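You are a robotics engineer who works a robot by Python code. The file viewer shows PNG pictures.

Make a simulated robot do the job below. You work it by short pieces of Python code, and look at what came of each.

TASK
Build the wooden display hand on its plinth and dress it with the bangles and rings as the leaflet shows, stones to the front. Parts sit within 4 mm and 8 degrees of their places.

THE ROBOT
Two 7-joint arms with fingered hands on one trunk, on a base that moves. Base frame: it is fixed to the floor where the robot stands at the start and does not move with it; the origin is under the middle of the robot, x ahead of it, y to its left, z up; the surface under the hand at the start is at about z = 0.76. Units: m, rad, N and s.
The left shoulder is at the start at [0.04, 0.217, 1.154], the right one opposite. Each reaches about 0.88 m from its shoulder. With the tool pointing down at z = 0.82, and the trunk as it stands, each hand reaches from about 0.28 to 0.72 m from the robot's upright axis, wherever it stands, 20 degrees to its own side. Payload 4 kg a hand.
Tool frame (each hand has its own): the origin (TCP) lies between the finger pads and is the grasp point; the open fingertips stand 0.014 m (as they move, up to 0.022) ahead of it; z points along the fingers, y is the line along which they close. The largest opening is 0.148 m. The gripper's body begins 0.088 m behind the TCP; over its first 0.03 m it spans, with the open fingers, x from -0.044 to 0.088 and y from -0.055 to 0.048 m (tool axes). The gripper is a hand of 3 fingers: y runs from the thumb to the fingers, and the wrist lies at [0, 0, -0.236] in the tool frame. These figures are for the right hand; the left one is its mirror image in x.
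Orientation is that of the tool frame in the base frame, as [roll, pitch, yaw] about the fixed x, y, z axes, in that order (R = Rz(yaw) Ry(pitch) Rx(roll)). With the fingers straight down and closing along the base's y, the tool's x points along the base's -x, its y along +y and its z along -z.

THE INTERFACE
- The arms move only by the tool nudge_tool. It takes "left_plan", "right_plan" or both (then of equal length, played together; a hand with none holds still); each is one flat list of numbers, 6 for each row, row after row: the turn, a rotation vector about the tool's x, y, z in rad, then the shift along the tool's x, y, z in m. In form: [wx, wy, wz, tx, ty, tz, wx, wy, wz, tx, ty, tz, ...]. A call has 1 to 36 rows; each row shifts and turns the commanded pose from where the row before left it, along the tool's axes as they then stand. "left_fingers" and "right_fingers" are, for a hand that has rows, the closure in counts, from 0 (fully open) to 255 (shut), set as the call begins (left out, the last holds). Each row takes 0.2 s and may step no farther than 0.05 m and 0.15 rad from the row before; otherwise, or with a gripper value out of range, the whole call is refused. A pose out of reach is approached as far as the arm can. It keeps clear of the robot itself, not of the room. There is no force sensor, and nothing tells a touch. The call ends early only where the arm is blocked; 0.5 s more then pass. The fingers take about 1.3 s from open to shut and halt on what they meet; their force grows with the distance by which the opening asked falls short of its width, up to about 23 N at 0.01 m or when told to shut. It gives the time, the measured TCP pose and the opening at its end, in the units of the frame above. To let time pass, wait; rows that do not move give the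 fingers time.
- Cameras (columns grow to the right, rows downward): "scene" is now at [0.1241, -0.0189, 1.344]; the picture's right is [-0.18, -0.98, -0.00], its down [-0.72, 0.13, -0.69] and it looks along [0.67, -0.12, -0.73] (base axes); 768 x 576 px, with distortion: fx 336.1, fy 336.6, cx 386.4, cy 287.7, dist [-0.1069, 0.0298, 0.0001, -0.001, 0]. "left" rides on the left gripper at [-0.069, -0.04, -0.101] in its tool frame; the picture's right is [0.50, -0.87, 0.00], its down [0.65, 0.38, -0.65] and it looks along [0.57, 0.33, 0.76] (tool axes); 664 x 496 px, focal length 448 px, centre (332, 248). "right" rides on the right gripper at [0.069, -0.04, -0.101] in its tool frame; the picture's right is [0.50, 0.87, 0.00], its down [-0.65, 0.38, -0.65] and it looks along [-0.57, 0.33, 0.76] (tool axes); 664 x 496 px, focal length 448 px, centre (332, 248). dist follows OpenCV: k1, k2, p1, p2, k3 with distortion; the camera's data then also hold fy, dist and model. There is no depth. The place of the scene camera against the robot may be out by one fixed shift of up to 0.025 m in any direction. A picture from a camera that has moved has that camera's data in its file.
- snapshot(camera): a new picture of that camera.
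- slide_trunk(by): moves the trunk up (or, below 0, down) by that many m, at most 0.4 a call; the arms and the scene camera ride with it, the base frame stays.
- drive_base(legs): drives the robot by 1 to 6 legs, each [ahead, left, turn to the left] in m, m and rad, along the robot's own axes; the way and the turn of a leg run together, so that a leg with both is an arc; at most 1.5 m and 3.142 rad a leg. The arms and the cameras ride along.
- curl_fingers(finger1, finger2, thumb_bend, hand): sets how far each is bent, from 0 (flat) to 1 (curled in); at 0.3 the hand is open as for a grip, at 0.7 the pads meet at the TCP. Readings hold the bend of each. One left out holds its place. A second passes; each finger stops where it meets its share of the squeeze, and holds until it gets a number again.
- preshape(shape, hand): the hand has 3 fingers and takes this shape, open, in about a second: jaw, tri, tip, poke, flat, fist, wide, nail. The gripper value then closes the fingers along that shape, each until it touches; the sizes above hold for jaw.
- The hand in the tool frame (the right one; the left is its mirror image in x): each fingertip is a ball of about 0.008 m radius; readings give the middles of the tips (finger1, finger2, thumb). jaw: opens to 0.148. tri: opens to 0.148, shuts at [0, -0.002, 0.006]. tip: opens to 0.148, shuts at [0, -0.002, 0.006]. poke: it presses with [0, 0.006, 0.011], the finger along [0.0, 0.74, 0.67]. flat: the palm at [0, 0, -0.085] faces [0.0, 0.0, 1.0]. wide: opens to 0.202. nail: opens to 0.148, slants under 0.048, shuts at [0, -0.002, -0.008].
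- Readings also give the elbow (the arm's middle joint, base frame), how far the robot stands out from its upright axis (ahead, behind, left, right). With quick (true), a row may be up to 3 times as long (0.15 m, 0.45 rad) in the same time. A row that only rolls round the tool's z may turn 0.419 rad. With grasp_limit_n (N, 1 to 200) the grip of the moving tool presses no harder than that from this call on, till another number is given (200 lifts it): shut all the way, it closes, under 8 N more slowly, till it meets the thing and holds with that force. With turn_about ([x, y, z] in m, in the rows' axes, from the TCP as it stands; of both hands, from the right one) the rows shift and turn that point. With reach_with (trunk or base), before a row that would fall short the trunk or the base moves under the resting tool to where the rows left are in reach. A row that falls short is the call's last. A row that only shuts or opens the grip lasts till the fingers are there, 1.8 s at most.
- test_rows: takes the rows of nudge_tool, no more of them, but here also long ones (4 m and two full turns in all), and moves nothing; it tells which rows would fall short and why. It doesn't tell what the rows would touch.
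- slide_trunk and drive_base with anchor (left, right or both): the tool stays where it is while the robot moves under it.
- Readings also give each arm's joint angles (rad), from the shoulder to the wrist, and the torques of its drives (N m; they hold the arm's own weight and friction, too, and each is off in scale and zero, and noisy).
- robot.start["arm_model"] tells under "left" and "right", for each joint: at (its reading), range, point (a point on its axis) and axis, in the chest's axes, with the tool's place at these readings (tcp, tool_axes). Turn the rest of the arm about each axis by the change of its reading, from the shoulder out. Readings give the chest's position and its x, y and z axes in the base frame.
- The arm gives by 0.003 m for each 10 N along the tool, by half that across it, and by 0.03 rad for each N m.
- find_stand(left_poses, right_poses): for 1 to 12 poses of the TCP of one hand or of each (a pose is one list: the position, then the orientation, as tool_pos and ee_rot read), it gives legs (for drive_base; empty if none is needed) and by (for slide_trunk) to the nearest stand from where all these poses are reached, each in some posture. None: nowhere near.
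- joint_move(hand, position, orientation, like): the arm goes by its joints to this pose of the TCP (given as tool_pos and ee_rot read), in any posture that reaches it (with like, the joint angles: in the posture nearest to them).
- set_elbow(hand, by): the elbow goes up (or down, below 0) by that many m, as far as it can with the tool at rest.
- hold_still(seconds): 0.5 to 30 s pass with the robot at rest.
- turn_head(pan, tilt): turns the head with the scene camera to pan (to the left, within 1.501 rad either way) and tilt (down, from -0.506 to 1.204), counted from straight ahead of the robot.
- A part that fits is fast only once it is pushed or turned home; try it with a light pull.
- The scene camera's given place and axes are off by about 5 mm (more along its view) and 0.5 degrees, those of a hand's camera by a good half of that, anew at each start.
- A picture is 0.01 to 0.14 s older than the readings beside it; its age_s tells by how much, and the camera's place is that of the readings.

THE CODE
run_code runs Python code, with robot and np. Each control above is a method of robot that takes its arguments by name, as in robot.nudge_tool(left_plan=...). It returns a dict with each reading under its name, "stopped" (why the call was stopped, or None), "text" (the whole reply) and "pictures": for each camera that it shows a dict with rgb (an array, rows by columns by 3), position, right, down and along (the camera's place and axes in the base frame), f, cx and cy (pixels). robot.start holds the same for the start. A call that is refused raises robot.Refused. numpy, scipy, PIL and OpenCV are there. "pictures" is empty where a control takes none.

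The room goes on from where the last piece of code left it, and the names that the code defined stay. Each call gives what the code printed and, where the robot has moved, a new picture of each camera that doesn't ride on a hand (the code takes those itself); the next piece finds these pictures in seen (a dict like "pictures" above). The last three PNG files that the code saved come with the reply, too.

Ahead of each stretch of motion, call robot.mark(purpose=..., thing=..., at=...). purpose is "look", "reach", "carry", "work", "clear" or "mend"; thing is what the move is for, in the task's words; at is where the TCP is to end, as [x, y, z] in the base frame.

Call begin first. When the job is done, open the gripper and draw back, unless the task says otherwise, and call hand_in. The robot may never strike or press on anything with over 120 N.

Request:
begin()

```text
The code runs in /workdir/runs/start0.
time_s: 0.0
left_tool_pos: [0.4502, 0.0479, 1.0374]
left_ee_rot: [3.141, 0.0, -3.141]
left_width: 0.1481
left_shape: jaw
left_bend: [0.3, 0.3, 0.3]
left_fingertips: [[-0.0712, 0.0413, 0.0055], [0.0711, 0.0414, 0.0061], [-0.0001, -0.0825, 0.006]]
left_joint angles: [1.885, 0.365, -1.6, 1.787, -1.899, 1.936, -0.777]
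left_joint torques: [17.96, -0.12, 6.64, -1.27, 0.1, -0.09, 0.08]
left_elbow: [0.3743, 0.319, 1.261]
right_tool_pos: [0.3743, -0.2567, 1.0916]
right_ee_rot: [3.14, -0.002, 3.141]
right_width: 0.1478
right_shape: jaw
right_bend: [0.3, 0.3, 0.3]
right_fingertips: [[0.0713, 0.0406, 0.0054], [-0.071, 0.0408, 0.006], [0.0006, -0.0825, 0.0059]]
right_joint angles: [1.812, 0.932, -1.237, 2.122, -2.136, 2.498, 1.878]
right_joint torques: [12.06, -1.83, 6.42, -1.93, -0.08, 0.18, -0.03]
right_elbow: [0.2708, -0.4935, 1.221]
trunk travel left (down, up): [-0.325, 0.181]
robot x, y, heading: [0.0025, 0.0021, 0.001]
stands out: [0.545, 0.276, 0.373, 0.565]
chest position: [0.0054, -0.0018, 1.1535]
chest axes: [[1.0, 0.0, -0.0044], [0.0, 1.0, 0.001], [0.0044, -0.001, 1.0]]
head pan, tilt: [-0.176, 0.812]
at 0 s; pictures: scene
```

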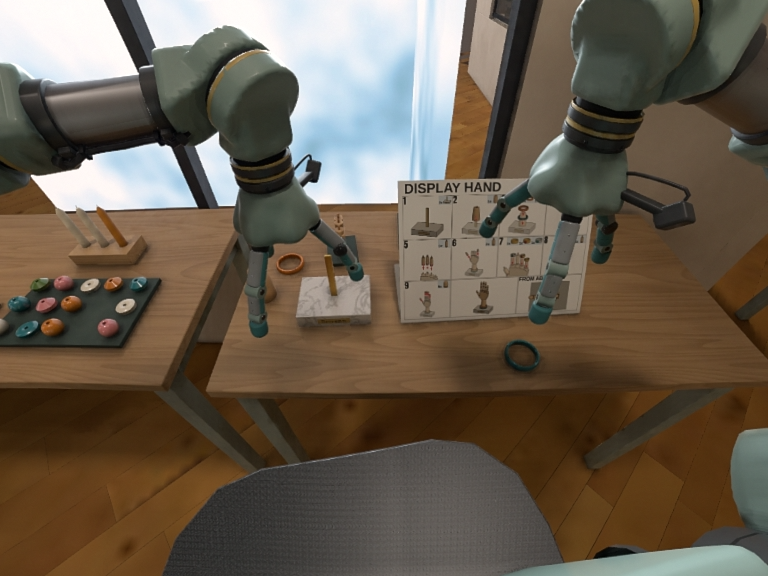

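```python
from PIL import Image
import os
print(robot.start.keys())
print(robot.start['text'])
def save(p,name,scale=1,crop=None):
    im=Image.fromarray(p['rgb'] if isinstance(p,dict) else p)
    if crop: im=im.crop(crop)
    if scale!=1: im=im.resize((int(im.width*scale),int(im.height*scale)),Image.LANCZOS)
    im.save(name)
L=robot.snapshot(camera='left'); R=robot.snapshot(camera='right')
print(L['text']); print(L['pictures']['left'].keys())
save(L['pictures']['left'],'l.png',1.5); save(R['pictures']['right'],'r.png',1.5)
S0=robot.start['pictures']['scene']
print({k:v for k,v in S0.items() if k!='rgb'})
save(S0,'s.png',4,(220,160,620,390))
print(robot.start['arm_model'])
```

```text
dict_keys(['stopped', 'text', 'time_s', 'left_tool_pos', 'left_ee_rot', 'left_width', 'left_shape', 'left_bend', 'left_fingertips', 'left_joint angles', 'left_joint torques', 'left_elbow', 'right_tool_pos', 'right_ee_rot', 'right_width', 'right_shape', 'right_bend', 'right_fingertips', 'right_joint angles', 'right_joint torques', 'right_elbow', 'trunk travel left (down, up)', 'robot x, y, heading', 'stands out', 'chest position', 'chest axes', 'head pan, tilt', 'pictures', 'arm_model'])
time_s: 0.0
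left_tool_pos: [0.4502, 0.0479, 1.0374]
left_ee_rot: [3.141, 0.0, -3.141]
left_width: 0.1481
left_shape: jaw
left_bend: [0.3, 0.3, 0.3]
left_fingertips: [[-0.0712, 0.0413, 0.0055], [0.0711, 0.0414, 0.0061], [-0.0001, -0.0825, 0.006]]
left_joint angles: [1.885, 0.365, -1.6, 1.787, -1.899, 1.936, -0.777]
left_joint torques: [17.96, -0.12, 6.64, -1.27, 0.1, -0.09, 0.08]
left_elbow: [0.3743, 0.319, 1.261]
right_tool_pos: [0.3743, -0.2567, 1.0916]
right_ee_rot: [3.14, -0.002, 3.141]
right_width: 0.1478
right_shape: jaw
right_bend: [0.3, 0.3, 0.3]
right_fingertips: [[0.0713, 0.0406, 0.0054], [-0.071, 0.0408, 0.006], [0.0006, -0.0825, 0.0059]]
right_joint angles: [1.812, 0.932, -1.237, 2.122, -2.136, 2.498, 1.878]
right_joint torques: [12.06, -1.83, 6.42, -1.93, -0.08, 0.18, -0.03]
right_elbow: [0.2708, -0.4935, 1.221]
trunk travel left (down, up): [-0.325, 0.181]
robot x, y, heading: [0.0025, 0.0021, 0.001]
stands out: [0.545, 0.276, 0.373, 0.565]
chest position: [0.0054, -0.0018, 1.1535]
chest axes: [[1.0, 0.0, -0.0044], [0.0, 1.0, 0.001], [0.0044, -0.001, 1.0]]
head pan, tilt: [-0.176, 0.812]
taken
dict_keys(['position', 'right', 'down', 'along', 'f', 'cx', 'cy', 'age_s', 'rgb'])
{'position': array([ 0.1241, -0.0189,  1.344 ]), 'right': array([-1.755e-01, -9.845e-01, -2.000e-04]), 'down': array([-0.717 ,  0.128 , -0.6852]), 'along': array([ 0.6746, -0.1201, -0.7283]), 'f': 336.1, 'cx': 386.4, 'cy': 287.7, 'fy': 336.6, 'dist': array([-1.069e-01,  2.980e-02,  1.000e-04, -1.000e-03,  0.000e+00]), 'model': 'radial', 'age_s': 0.12}
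{'left': {'at': [1.88408, 0.36425, -1.60082, 1.78757, -1.89892, 1.93522, -0.77615], 'range': [[-1.15192, 2.96706], [-0.40143, 2.56563], [-2.56563, 2.56563], [0.03491, 2.51327], [-2.86234, 2.86234], [-2.86234, 2.86234], [-3.00197, 3.00197]], 'point': [[0.035, 0.1476, 0.0008], [0.035, 0.2177, 0.0008], [0.1322, 0.2568, 0.0327], [0.3696, 0.3199, 0.1097], [0.4111, 0.2364, 0.1205], [0.4392, 0.0496, 0.1241], [0.4396, 0.0496, 0.0691]], 'axis': [[0.0, -1.0, 0.001], [-0.3124, 0.001, 0.95], [-0.8877, -0.3565, -0.2915], [0.3021, 0.027, -0.9529], [-0.1485, 0.9887, -0.019], [0.6133, 0.6077, 0.5046], [-0.008, 0.0008, 1.0]], 'slides': [False, False, False, False, False, False, False], 'tcp': [0.4411, 0.0494, -0.1116], 'tool_axes': [[-1.0, -0.001, -0.008], [-0.001, 1.0, -0.0008], [0.008, -0.0008, -1.0]]}, 'right': {'at': [1.81165, 0.9327, -1.23744, 2.12197, -2.13628, 2.49757, 1.87797], 'range': [[-1.15192, 2.96706], [-0.40143, 2.56563], [-2.56563, 2.56563], [0.03491, 2.51327], [-2.86234, 2.86234], [-2.86234, 2.86234], [-3.00197, 3.00197]], 'point': [[0.035, -0.1452, 0.0011], [0.035, -0.2154, 0.0012], [0.0983, -0.3034, 0.0171], [0.2658, -0.4917, 0.0694], [0.3138, -0.4234, 0.1122], [0.3623, -0.2533, 0.1784], [0.3627, -0.2533, 0.1234]], 'axis': [[0.0, -1.0, 0.001], [0.2428, -0.001, -0.9701], [0.5779, -0.803, 0.1455], [-0.4844, -0.194, 0.8531], [0.2569, 0.9006, 0.3507], [-0.2583, 0.8249, -0.5029], [0.0076, -0.0009, -1.0]], 'slides': [False, False, False, False, False, False, False], 'tcp': [0.3641, -0.2535, -0.0573], 'tool_axes': [[-1.0, -0.0003, -0.0076], [-0.0003, 1.0, -0.0009], [0.0076, -0.0009, -1.0]]}}
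at 0 s; pictures: l.png, r.png, s.png
```

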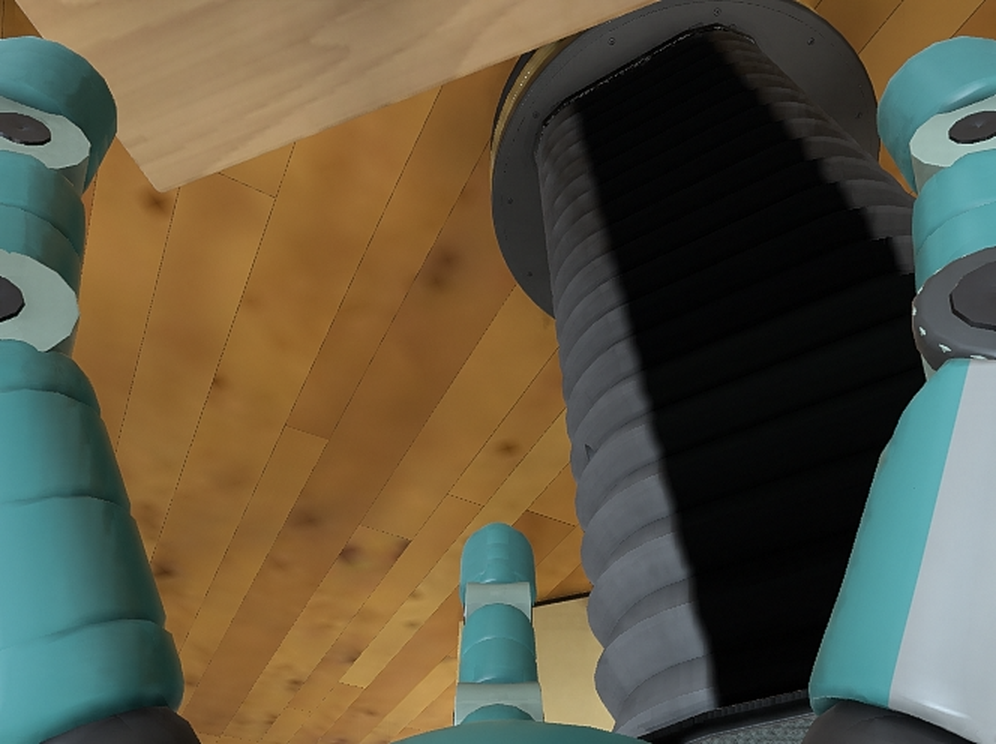

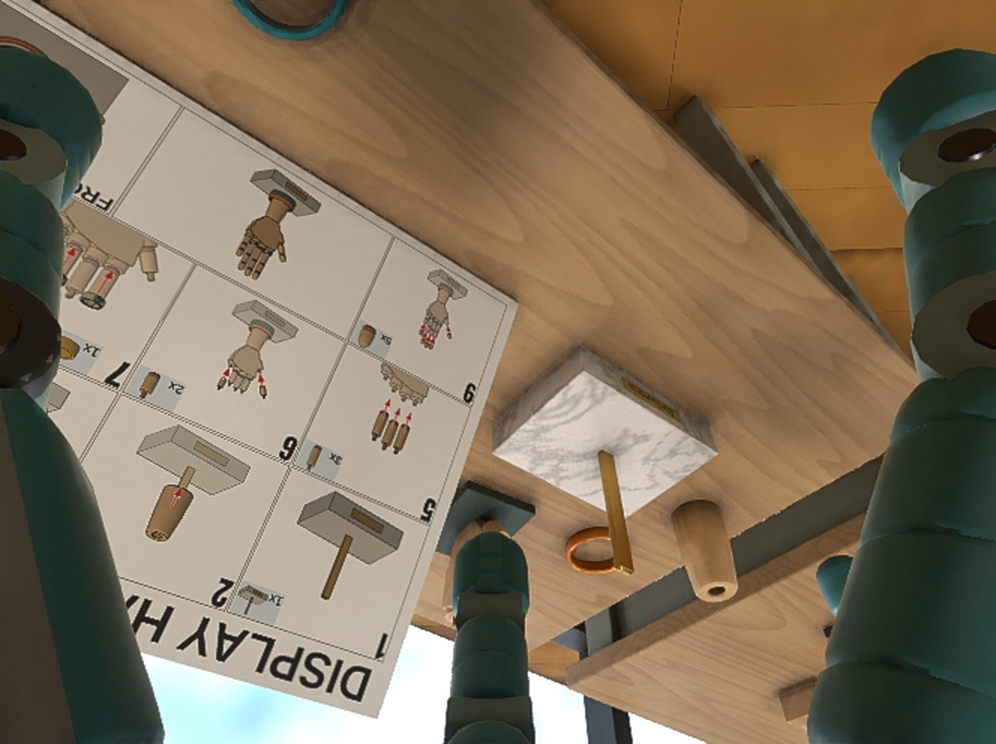

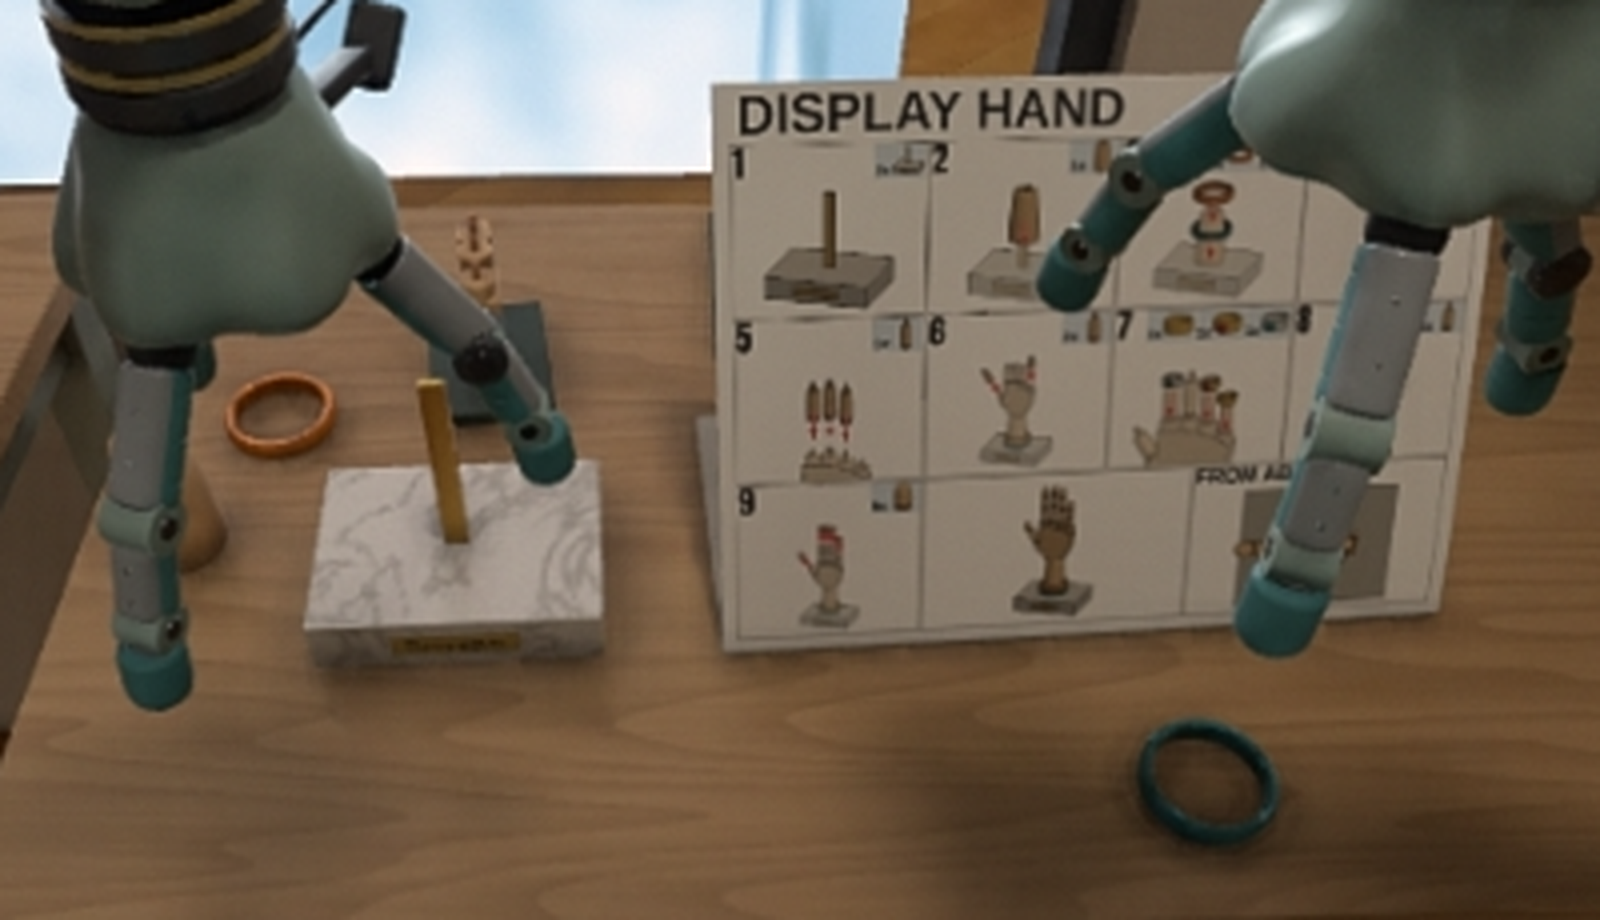

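```python
im=Image.fromarray(R['pictures']['right']['rgb']).crop((0,0,360,496)).resize((1080,1488),Image.LANCZOS).rotate(180+22,expand=True,resample=Image.BICUBIC); im.save('r.png')
save(S0,'s.png',5,(0,180,260,400))
```

```text
at 0 s; pictures: r.png, s.png
```

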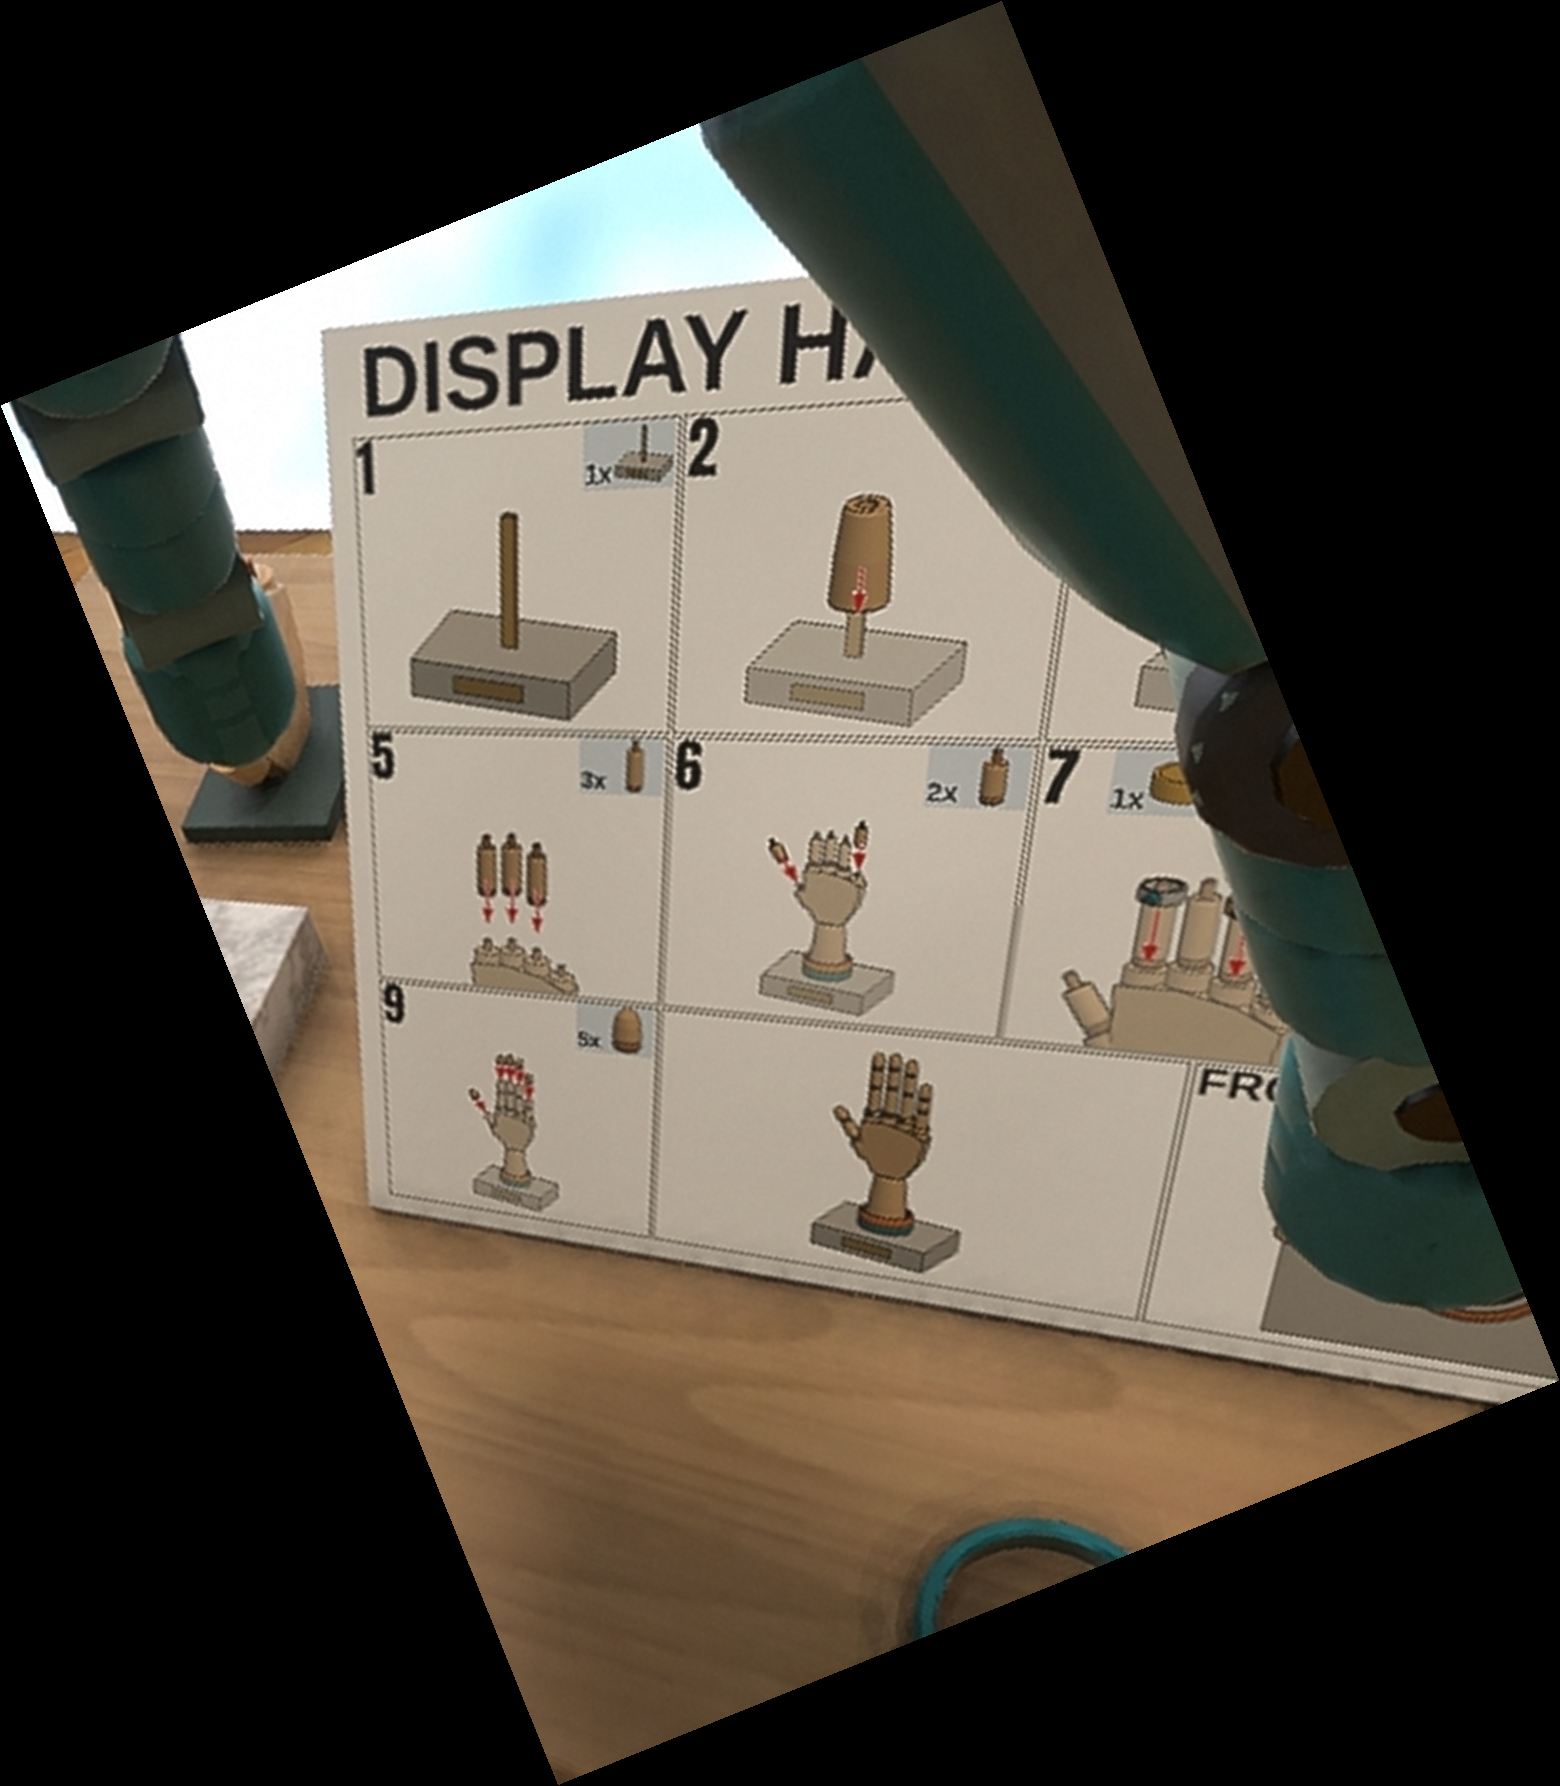

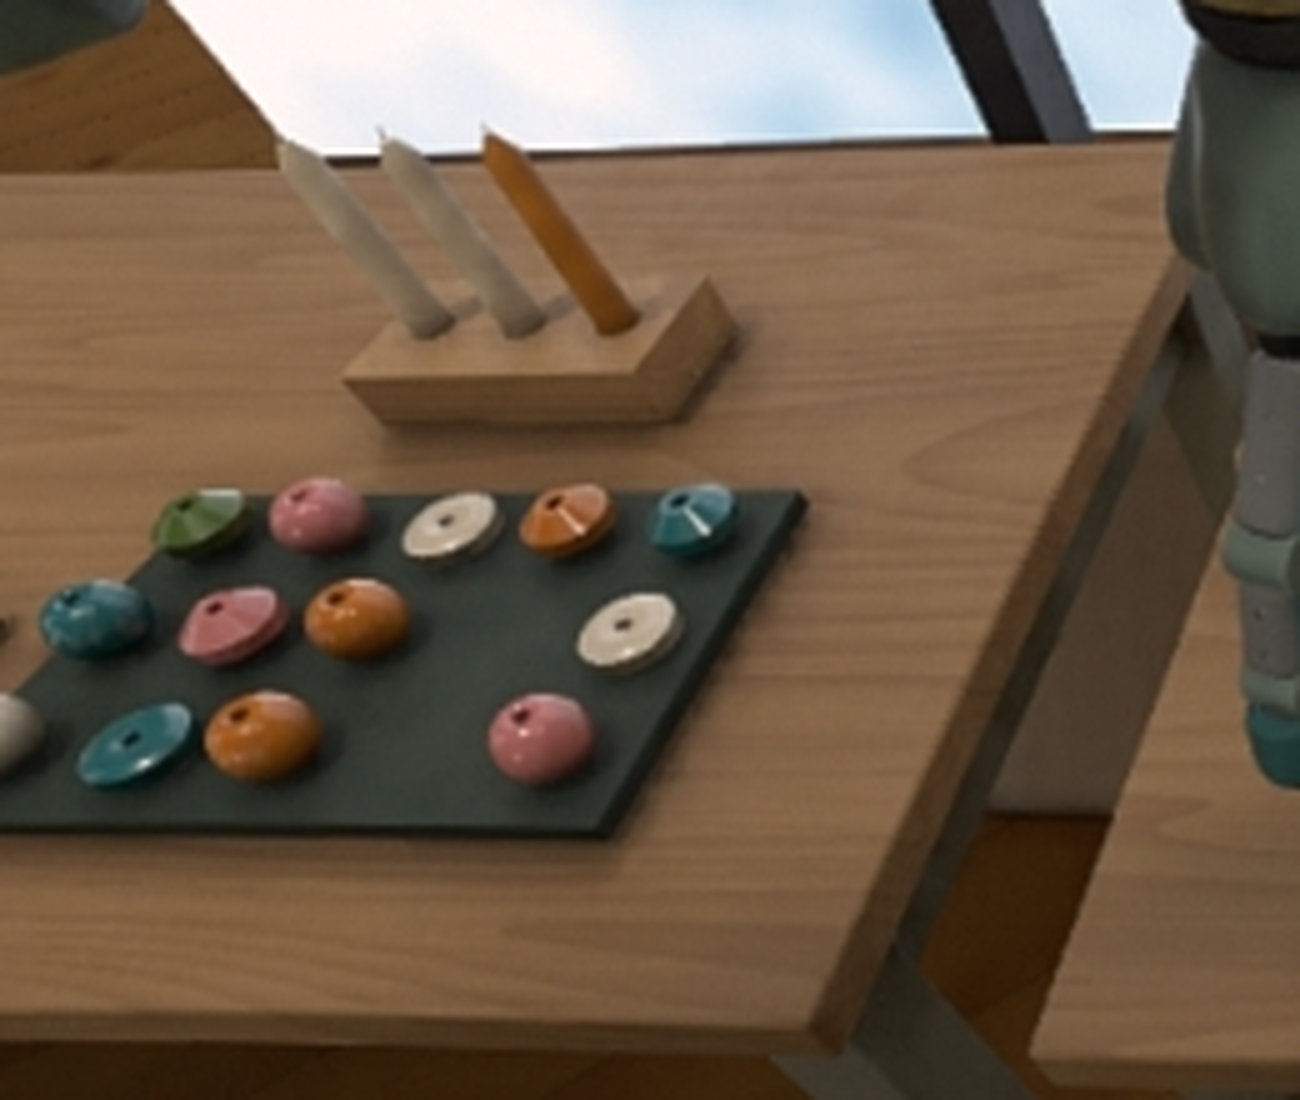

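```python
robot.mark(purpose="look", thing="finger pieces and rings", at=[0.3743,-0.2567,1.0916])
r=robot.turn_head(pan=-0.95,tilt=0.7)
print(r['pictures'].keys())
S1=robot.snapshot(camera='scene')['pictures']['scene']
save(S1,'s1.png',1.5)
r=robot.turn_head(pan=0.85,tilt=0.7)
S2=robot.snapshot(camera='scene')['pictures']['scene']
save(S2,'s2.png',1.5)
```

```text
dict_keys([])
at 4 s; pictures: scene, s1.png, s2.png
```

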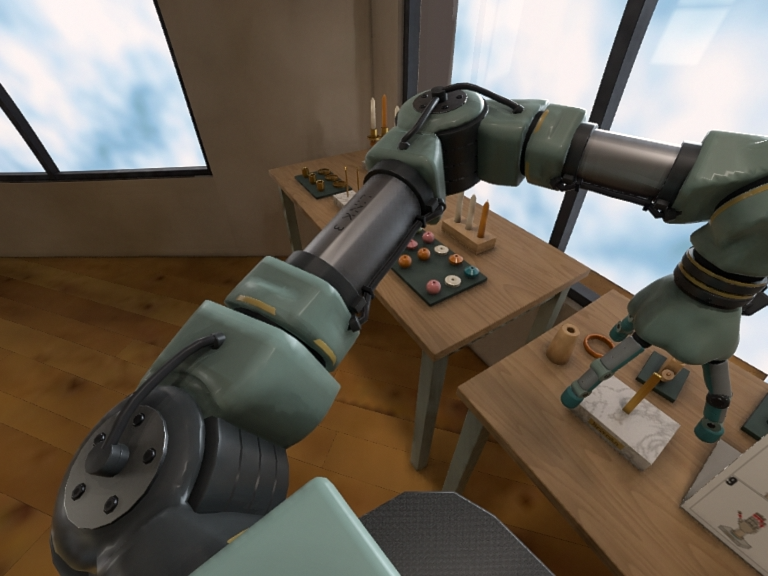

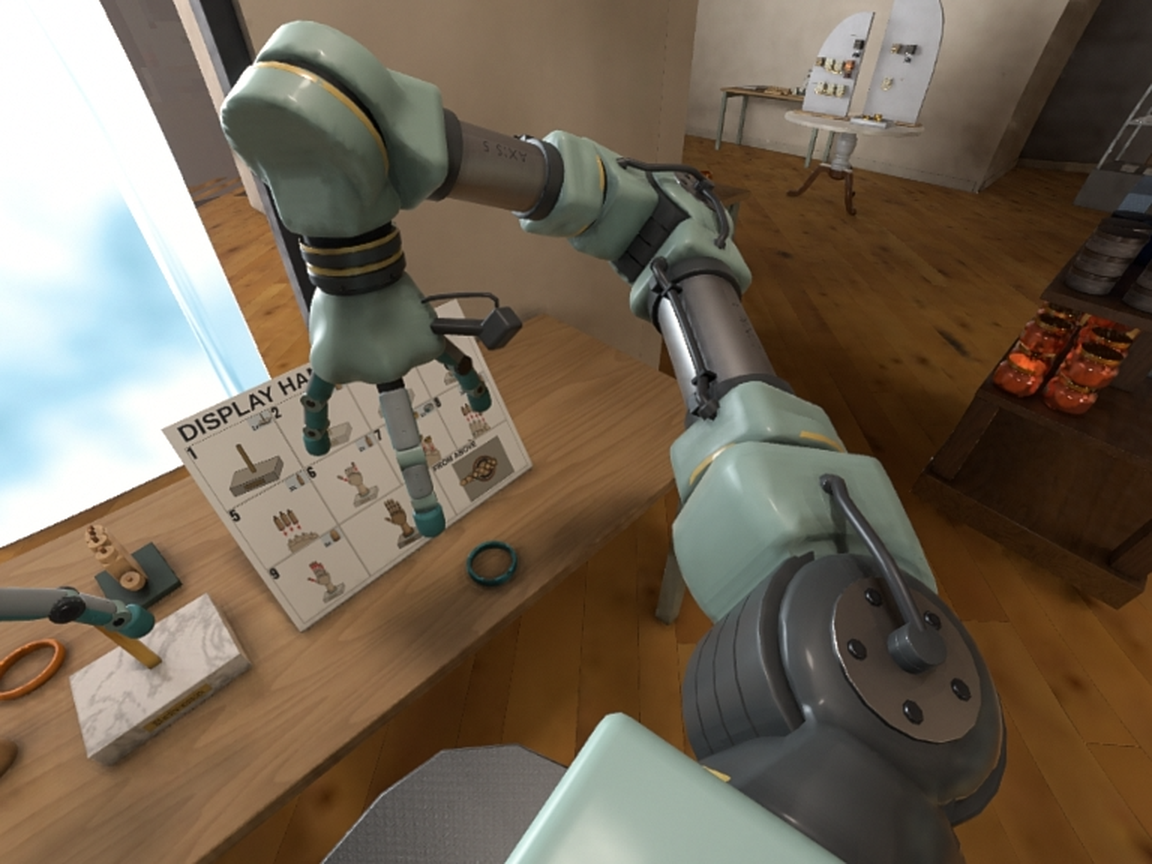

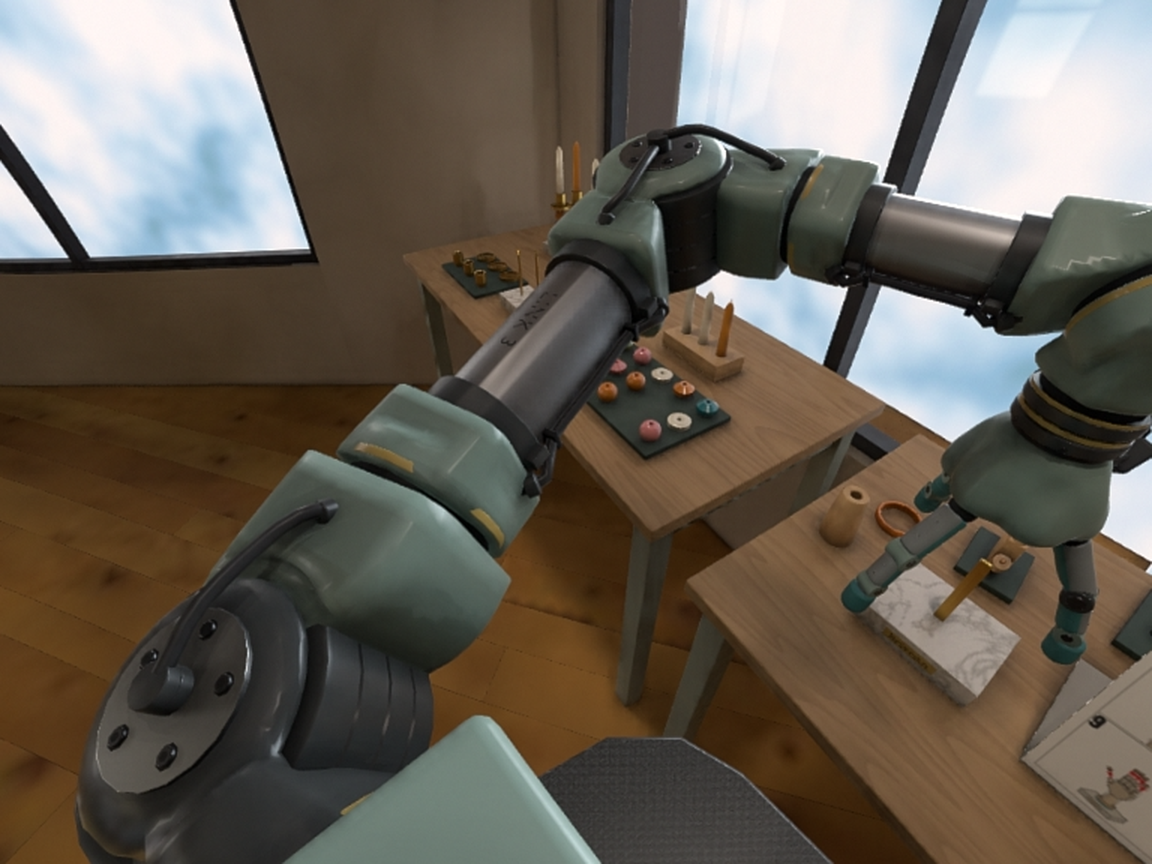

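```python
import cv2
from scipy.spatial.transform import Rotation as Rot
np.set_printoptions(precision=4,suppress=True,linewidth=160)
def Kof(p): return np.array([[p['f'],0,p['cx']],[0,p.get('fy',p['f']),p['cy']],[0,0,1.]])
def Dof(p): return np.array(p['dist'],float) if 'dist' in p else np.zeros(5)
def Rc(p): return np.stack([p['right'],p['down'],p['along']],1)
def ray(p,uv):
    n=cv2.undistortPointsIter(np.array([[uv]],float),Kof(p),Dof(p),None,None,(3,50,1e-9))[0,0]
    d=Rc(p)@np.array([n[0],n[1],1.]); return np.array(p['position']),d/np.linalg.norm(d)
def onz(p,uv,z):
    o,d=ray(p,uv); return o+d*(z-o[2])/d[2]
def proj(p,X):
    X=np.atleast_2d(np.array(X,float)); c=(X-p['position'])@Rc(p)
    return cv2.projectPoints(c,np.zeros(3),np.zeros(3),Kof(p),Dof(p))[0][:,0]
def tri(*obs):
    A=np.zeros((3,3));b=np.zeros(3);rs=[]
    for p,uv in obs:
        o,d=ray(p,uv);M=np.eye(3)-np.outer(d,d);A+=M;b+=M@o;rs.append((o,M))
    X=np.linalg.solve(A,b); return X,[round(float(np.linalg.norm(M@(X-o))),4) for o,M in rs]
R0=R['pictures']['right']
print({k:v for k,v in R0.items() if k!='rgb'})
# plinth corners
print('rod top',tri((S0,(220+431/4,160+382/4)),(R0,(625/1.5,570/1.5))))
print('rod base',tri((S0,(220+456/4,160+540/4)),(R0,(605/1.5,454/1.5))))
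print('pl FR top',tri((S0,(220+604/4,160+619/4)),(R0,(583/1.5,369/1.5))))
print('pl FL top',tri((S0,(220+305/4,160+627/4)),(R0,(716/1.5,452/1.5))))
print('pl BR top',tri((S0,(220+599/4,160+461/4)),(R0,(492/1.5,452/1.5))))
print('leaf BL',tri((S0,(220+724/4,160+652/4)),(R0,(518/1.5,300/1.5))))
print('leaf TL',tri((S0,(220+712/4,160+85/4)),(R0,(378/1.5,717/1.5))))
for n,uv in dict(teal=(522,355),orange=(290,264),leafBR=(580,313),tFL=(207,392),tBack=(370,204),tFR=(767,380)).items(): print(n,onz(S0,uv,0.76))
print('mat',onz(S2,(1112/1.5,645/1.5),0.76),onz(S2,(1151/1.5,590/1.5),0.76))
print('leafTR',onz(S1,(456/1.5,300/1.5),0.97), 'tBR',onz(S1,(545/1.5,315/1.5),0.76))
save(S2,'s2.png',4,(520,280,768,520))
save(S1,'s1.png',4,(0,180,400,480))
```

```text
{'position': array([ 0.3045, -0.2959,  1.1944]), 'right': array([-0.5003,  0.8659,  0.0024]), 'down': array([0.6555, 0.3769, 0.6545]), 'along': array([ 0.5658,  0.329 , -0.7561]), 'f': 448.4, 'cx': 332.0, 'cy': 248.0, 'age_s': 0.105}
rod top (array([0.6366, 0.0075, 0.9092]), [0.0028, 0.0028])
rod base (array([0.639 , 0.0086, 0.7907]), [0.0028, 0.0028])
pl FR top (array([ 0.5682, -0.0644,  0.7904]), [0.002, 0.002])
pl FL top (array([0.5885, 0.0916, 0.7919]), [0.0017, 0.0017])
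pl BR top (array([ 0.6872, -0.0789,  0.7901]), [0.0027, 0.0027])
leaf BL (array([ 0.5598, -0.1289,  0.7552]), [0.0003, 0.0003])
leaf TL (array([ 0.7045, -0.1458,  1.0198]), [0.0045, 0.0045])
teal [ 0.4304 -0.3553  0.76  ]
orange [0.7912 0.1148 0.76  ]
leafBR [ 0.5079 -0.5409  0.76  ]
tFL [0.4571 0.2684 0.76  ]
tBack [ 1.0291 -0.1278  0.76  ]
tFR [ 0.2713 -0.8412  0.76  ]
mat [ 0.7949 -0.1706  0.76  ] [ 0.9408 -0.1952  0.76  ]
leafTR [ 0.7303 -0.6205  0.97  ] tBR [ 0.8299 -0.9798  0.76  ]
at 4 s; pictures: s2.png, s1.png
```

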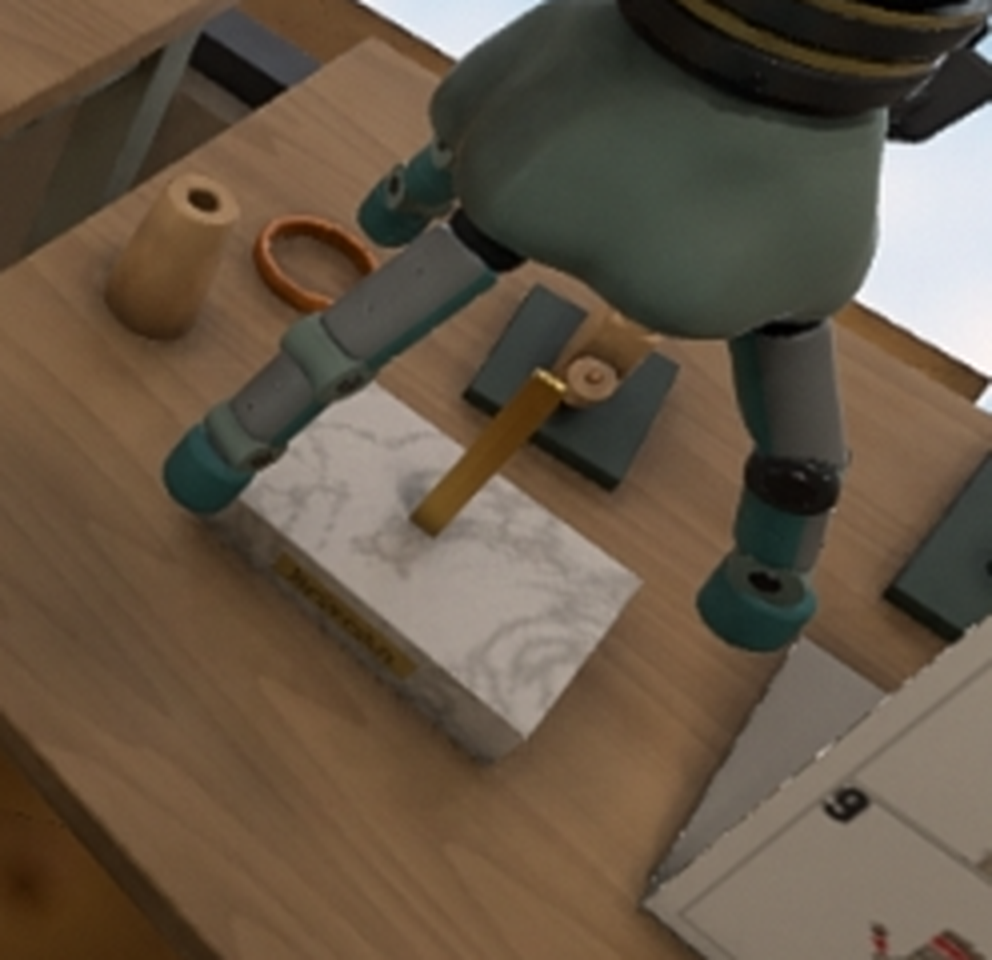

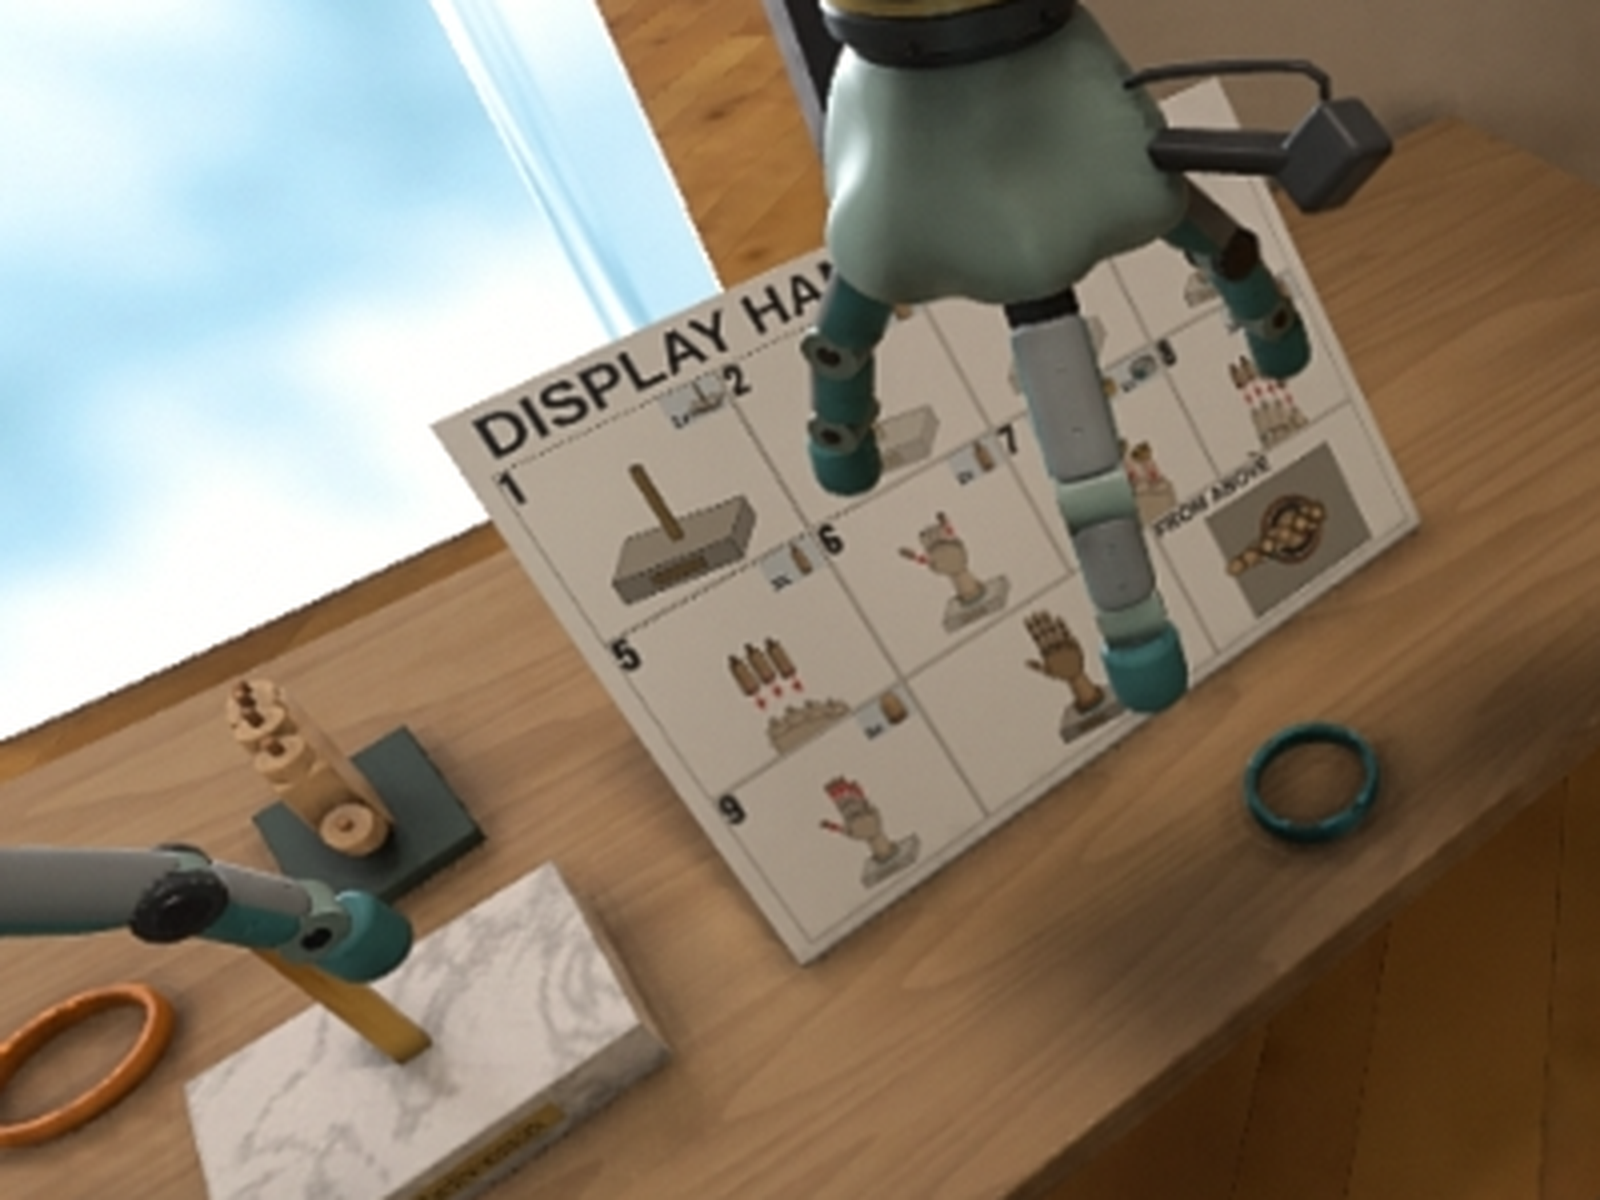

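```python
import time
L0=L['pictures']['left']
print({k:v for k,v in L0.items() if k!='rgb'})
for uv in [(493,160),(878,100),(720,0),(550,310)]:
    print('base',[onz(L0,(uv[0]/1.5,uv[1]/1.5),z)[:2] for z in (0.0,0.15,0.25)])
for uv in [(580,112),(712,28),(545,130),(755,50)]:
    print('col',[onz(L0,(uv[0]/1.5,uv[1]/1.5),z)[:2] for z in (0.15,0.25)])
for uv in [(160,191),(650,2)]: print('table',onz(L0,(uv[0]/1.5,uv[1]/1.5),0.76))
for uv in [(207,392),(400,394),(600,389),(760,382)]: print('table',onz(S0,uv,0.76))
# column's front corners as lines
for a,b in [((580,112),(718,705)),((712,28),(920,330))]:
    for uv in (a,b):
        o,d=ray(L0,(uv[0]/1.5,uv[1]/1.5)); print([ (o+d*(x-o[0])/d[0]) for x in (0.08,0.12,0.16)])
print(robot.find_stand(right_poses=[[0.95,-0.3,0.8,3.1416,0,3.1416],[0.8,-0.5,0.8,3.1416,0,3.1416],[0.64,0.0,1.1,3.1416,0,3.1416],[0.43,-0.355,0.77,3.1416,0,3.1416]],left_poses=[[0.70,0.17,0.82,3.1416,0,3.1416],[0.79,0.115,0.77,3.1416,0,3.1416]]))
print([m for m in dir(robot) if not m.startswith('_')])
```

```text
{'position': array([0.5174, 0.0083, 1.1381]), 'right': array([-0.4994, -0.8663,  0.001 ]), 'down': array([-0.6553,  0.3786,  0.6537]), 'along': array([-0.5667,  0.3258, -0.7567]), 'f': 448.4, 'cx': 332.0, 'cy': 248.0, 'age_s': 0.101}
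base [array([0.096, 0.26 ]), array([0.1516, 0.2268]), array([0.1886, 0.2047])]
base [array([-0.1337, -0.3449]), array([-0.0479, -0.2984]), array([ 0.0093, -0.2673])]
base [array([ 0.1416, -0.1643]), array([ 0.1912, -0.1415]), array([ 0.2242, -0.1264])]
base [array([-0.2418,  0.3203]), array([-0.1417,  0.2792]), array([-0.075 ,  0.2517])]
col [array([0.151 , 0.0806]), array([0.1881, 0.0733])]
col [array([ 0.1637, -0.1217]), array([ 0.1995, -0.1085])]
col [array([0.153 , 0.1369]), array([0.1898, 0.1238])]
col [array([ 0.1073, -0.164 ]), array([ 0.1488, -0.1466])]
table [0.4609 0.2754 0.76  ]
table [ 0.4093 -0.0182  0.76  ]
table [0.4571 0.2684 0.76  ]
table [ 0.3945 -0.0927  0.76  ]
table [ 0.3276 -0.4755  0.76  ]
table [ 0.2704 -0.8222  0.76  ]
[array([ 0.08  ,  0.0946, -0.0414]), array([0.12  , 0.0867, 0.0665]), array([0.16  , 0.0788, 0.1743])]
[array([0.08  , 0.1037, 0.9586]), array([0.12  , 0.0949, 0.975 ]), array([0.16  , 0.0862, 0.9914])]
[array([ 0.08  , -0.1524, -0.0838]), array([ 0.12  , -0.1377,  0.0279]), array([ 0.16  , -0.123 ,  0.1397])]
[array([ 0.08  , -0.1175,  0.7227]), array([ 0.12  , -0.106 ,  0.7607]), array([ 0.16  , -0.0945,  0.7987])]
{'stopped': None, 'text': 'legs: None\nby: None', 'legs': None, 'by': None, 'pictures': {}}
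['Refused', 'start']
at 4 s; pictures: scene
```

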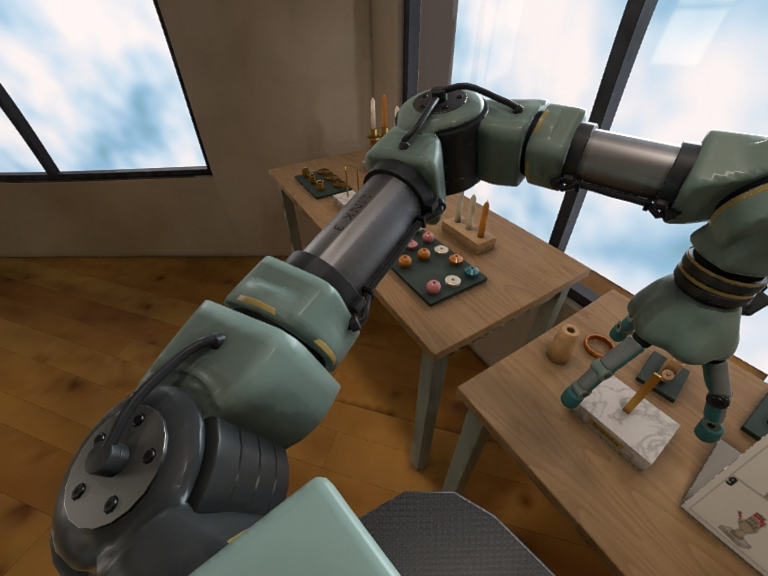

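```python
from scipy.spatial.transform import Slerp
from scipy.optimize import least_squares
ST={'r':r}
def upd(r):
    if 'left_tool_pos' in r: ST['r']=r
    return r
def pose(h,r=None):
    r=r or ST['r']; return np.array(r[h+'_tool_pos']),Rot.from_euler('xyz',r[h+'_ee_rot']).as_matrix()
def Rz(a): return Rot.from_euler('z',a,degrees=True).as_matrix()
RD=np.diag([-1.,1,-1])
CAZ={'right':30.1,'left':149.9}
def ori(h,az,tilt=0.):
    """tool down, camera looking along azimuth az; tilt>0 lifts the view"""
    Rm=Rz(az-CAZ[h])@RD
    ax=np.array([np.sin(np.radians(az)),-np.cos(np.radians(az)),0])
    return Rot.from_rotvec(ax*np.radians(tilt)).as_matrix()@Rm
def eul(Rm): return list(Rot.from_matrix(Rm).as_euler('xyz'))
def dense(p0,R0_,wps,blend=0.03):
    """polyline in pose space with rounded corners -> positions, rotations, cost"""
    P=[np.array(p0,float)];Q=[Rot.from_matrix(R0_)]
    for w in wps:
        p=np.array(w[0],float);q=Rot.from_matrix(w[1]) if len(w)>1 and w[1] is not None else Q[-1]
        P.append(p);Q.append(q)
    def ip(a,b,t): return a[0]+(b[0]-a[0])*t, a[1]*Rot.from_rotvec((a[1].inv()*b[1]).as_rotvec()*t)
    N=list(zip(P,Q));out=[N[0]];cur=N[0]
    for i in range(1,len(N)):
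        if i<len(N)-1:
            bl=wps[i-1][2] if len(wps[i-1])>2 else blend
            l0=np.linalg.norm(P[i]-P[i-1])+1e-9;l1=np.linalg.norm(P[i+1]-P[i])+1e-9
            a=ip(N[i],N[i-1],min(0.5,bl/l0));b=ip(N[i],N[i+1],min(0.5,bl/l1))
            out+= [ip(cur,a,t) for t in np.linspace(0,1,40)[1:]]
            out+= [ip(ip(a,N[i],t),ip(N[i],b,t),t) for t in np.linspace(0,1,20)[1:]]
            cur=b
        else: out+= [ip(cur,N[i],t) for t in np.linspace(0,1,40)[1:]]
    return np.array([o[0] for o in out]),Rot.concatenate([o[1] for o in out])
def cost(Pp,Qq,v,w):
    dp=np.linalg.norm(np.diff(Pp,axis=0),axis=1);dq=(Qq[:-1].inv()*Qq[1:]).magnitude()
    return np.r_[0,np.cumsum(np.maximum(dp/v,dq/w)+1e-9)]
def prof(n):
    s=np.ones(n)
    if n>=4: s[0]=0.5;s[-1]=0.4;s[-2]=0.8
    elif n>=2: s[-1]=0.6
    return np.cumsum(s)/s.sum(),s.sum()
def nrows(c):
    n=1
    while prof(n)[1]<c: n+=1
    return n
def mkrows(Pp,Qq,c,n):
    t=prof(n)[0]*c[-1];t[-1]=c[-1]
    ps=np.stack([np.interp(t,c,Pp[:,k]) for k in range(3)],1);qs=Slerp(c,Qq)(np.clip(t,0,c[-1]))
    rows=[];p=Pp[0];q=Qq[0]
    for i in range(n):
        rows+=list((q.inv()*qs[i]).as_rotvec())+list(q.inv().apply(ps[i]-p));p=ps[i];q=qs[i]
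    return [float(x) for x in rows],ps,qs
CMD={}
def plan(left=None,right=None,v=0.04,w=0.14,n=None,frm=None):
    D={}
    for h,wp in (('left',left),('right',right)):
        if wp:
            p0,Rm=(frm or {}).get(h) or pose(h);Pp,Qq=dense(p0,Rm,wp);D[h]=(Pp,Qq,cost(Pp,Qq,v,w))
    n=max([nrows(d[2][-1]) for d in D.values()]+[n or 1])
    return {h+'_plan':mkrows(*d,n)[0] for h,d in D.items()},n
def brief(r):
    s='t=%.1f stopped=%s'%(r['time_s'],r['stopped'])
    for h in ('left','right'):
        s+='\n %s p=%s rot=%s w=%.4f q=%s el=%s'%(h,np.array(r[h+'_tool_pos']),np.array(r[h+'_ee_rot']),r[h+'_width'],np.round(r[h+'_joint angles'],2),np.round(r[h+'_elbow'],3))
    print(s)
def go(left=None,right=None,v=0.04,w=0.14,n=None,show=True,**kw):
    pl,n=plan(left,right,v,w,n)
    assert n<=36,n
    r=upd(robot.nudge_tool(**pl,**kw))
    if show or r['stopped']: brief(r)
    return r
def test(left=None,right=None,**kw):
    pl,n=plan(left,right,**kw);print(n,robot.test_rows(**pl)['text'])
def snap(c): return robot.snapshot(camera=c)['pictures'][c]
AM=robot.start['arm_model']
def fk(h,q,chest=None):
    m=AM[h];T=np.eye(4);pts=[]
    for i in range(7):
        a=np.array(m['axis'][i]);a/=np.linalg.norm(a);p=np.array(m['point'][i])
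        pts.append((T@np.r_[p,1])[:3])
        Rm=Rot.from_rotvec(a*(q[i]-m['at'][i])).as_matrix();Ti=np.eye(4);Ti[:3,:3]=Rm;Ti[:3,3]=p-Rm@p;T=T@Ti
    p=(T@np.r_[m['tcp'],1])[:3];Rm=T[:3,:3]@np.array(m['tool_axes']).T
    if chest is None: chest=(np.array(ST['r']['chest position']),np.array(ST['r']['chest axes']).T)
    c,C=chest
    return c+C@p,C@Rm,np.array(pts)@C.T+c
print(fk('right',r['right_joint angles']))
lw=[([0.48,0.15,1.06],ori('left',230)),([0.49,0.24,1.07],ori('left',-50))]
rw=[([0.41,-0.38,1.0],ori('right',-7,15))]
test(lw,rw)
```

```text
(array([ 0.3692, -0.2555,  1.094 ]), array([[-1.    ,  0.0019,  0.0011],
       [ 0.0019,  1.    ,  0.0011],
       [-0.0011,  0.0011, -1.    ]]), array([[ 0.0404, -0.1469,  1.1543],
       [ 0.0404, -0.2171,  1.1543],
       [ 0.1037, -0.3052,  1.1697],
       [ 0.2713, -0.4938,  1.2208],
       [ 0.3196, -0.4257,  1.2634],
       [ 0.3689, -0.2558,  1.3297],
       [ 0.3689, -0.2557,  1.2747]]))
22 every row is in reach
left fingertips at the last pose, as now bent (base frame): [[0.408, 0.226, 1.065], [0.541, 0.178, 1.066], [0.516, 0.318, 1.066]]
right fingertips at the last pose, as now bent (base frame): [[0.379, -0.303, 0.986], [0.488, -0.388, 1.018], [0.362, -0.444, 0.985]]
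at 4 s; pictures: scene
```

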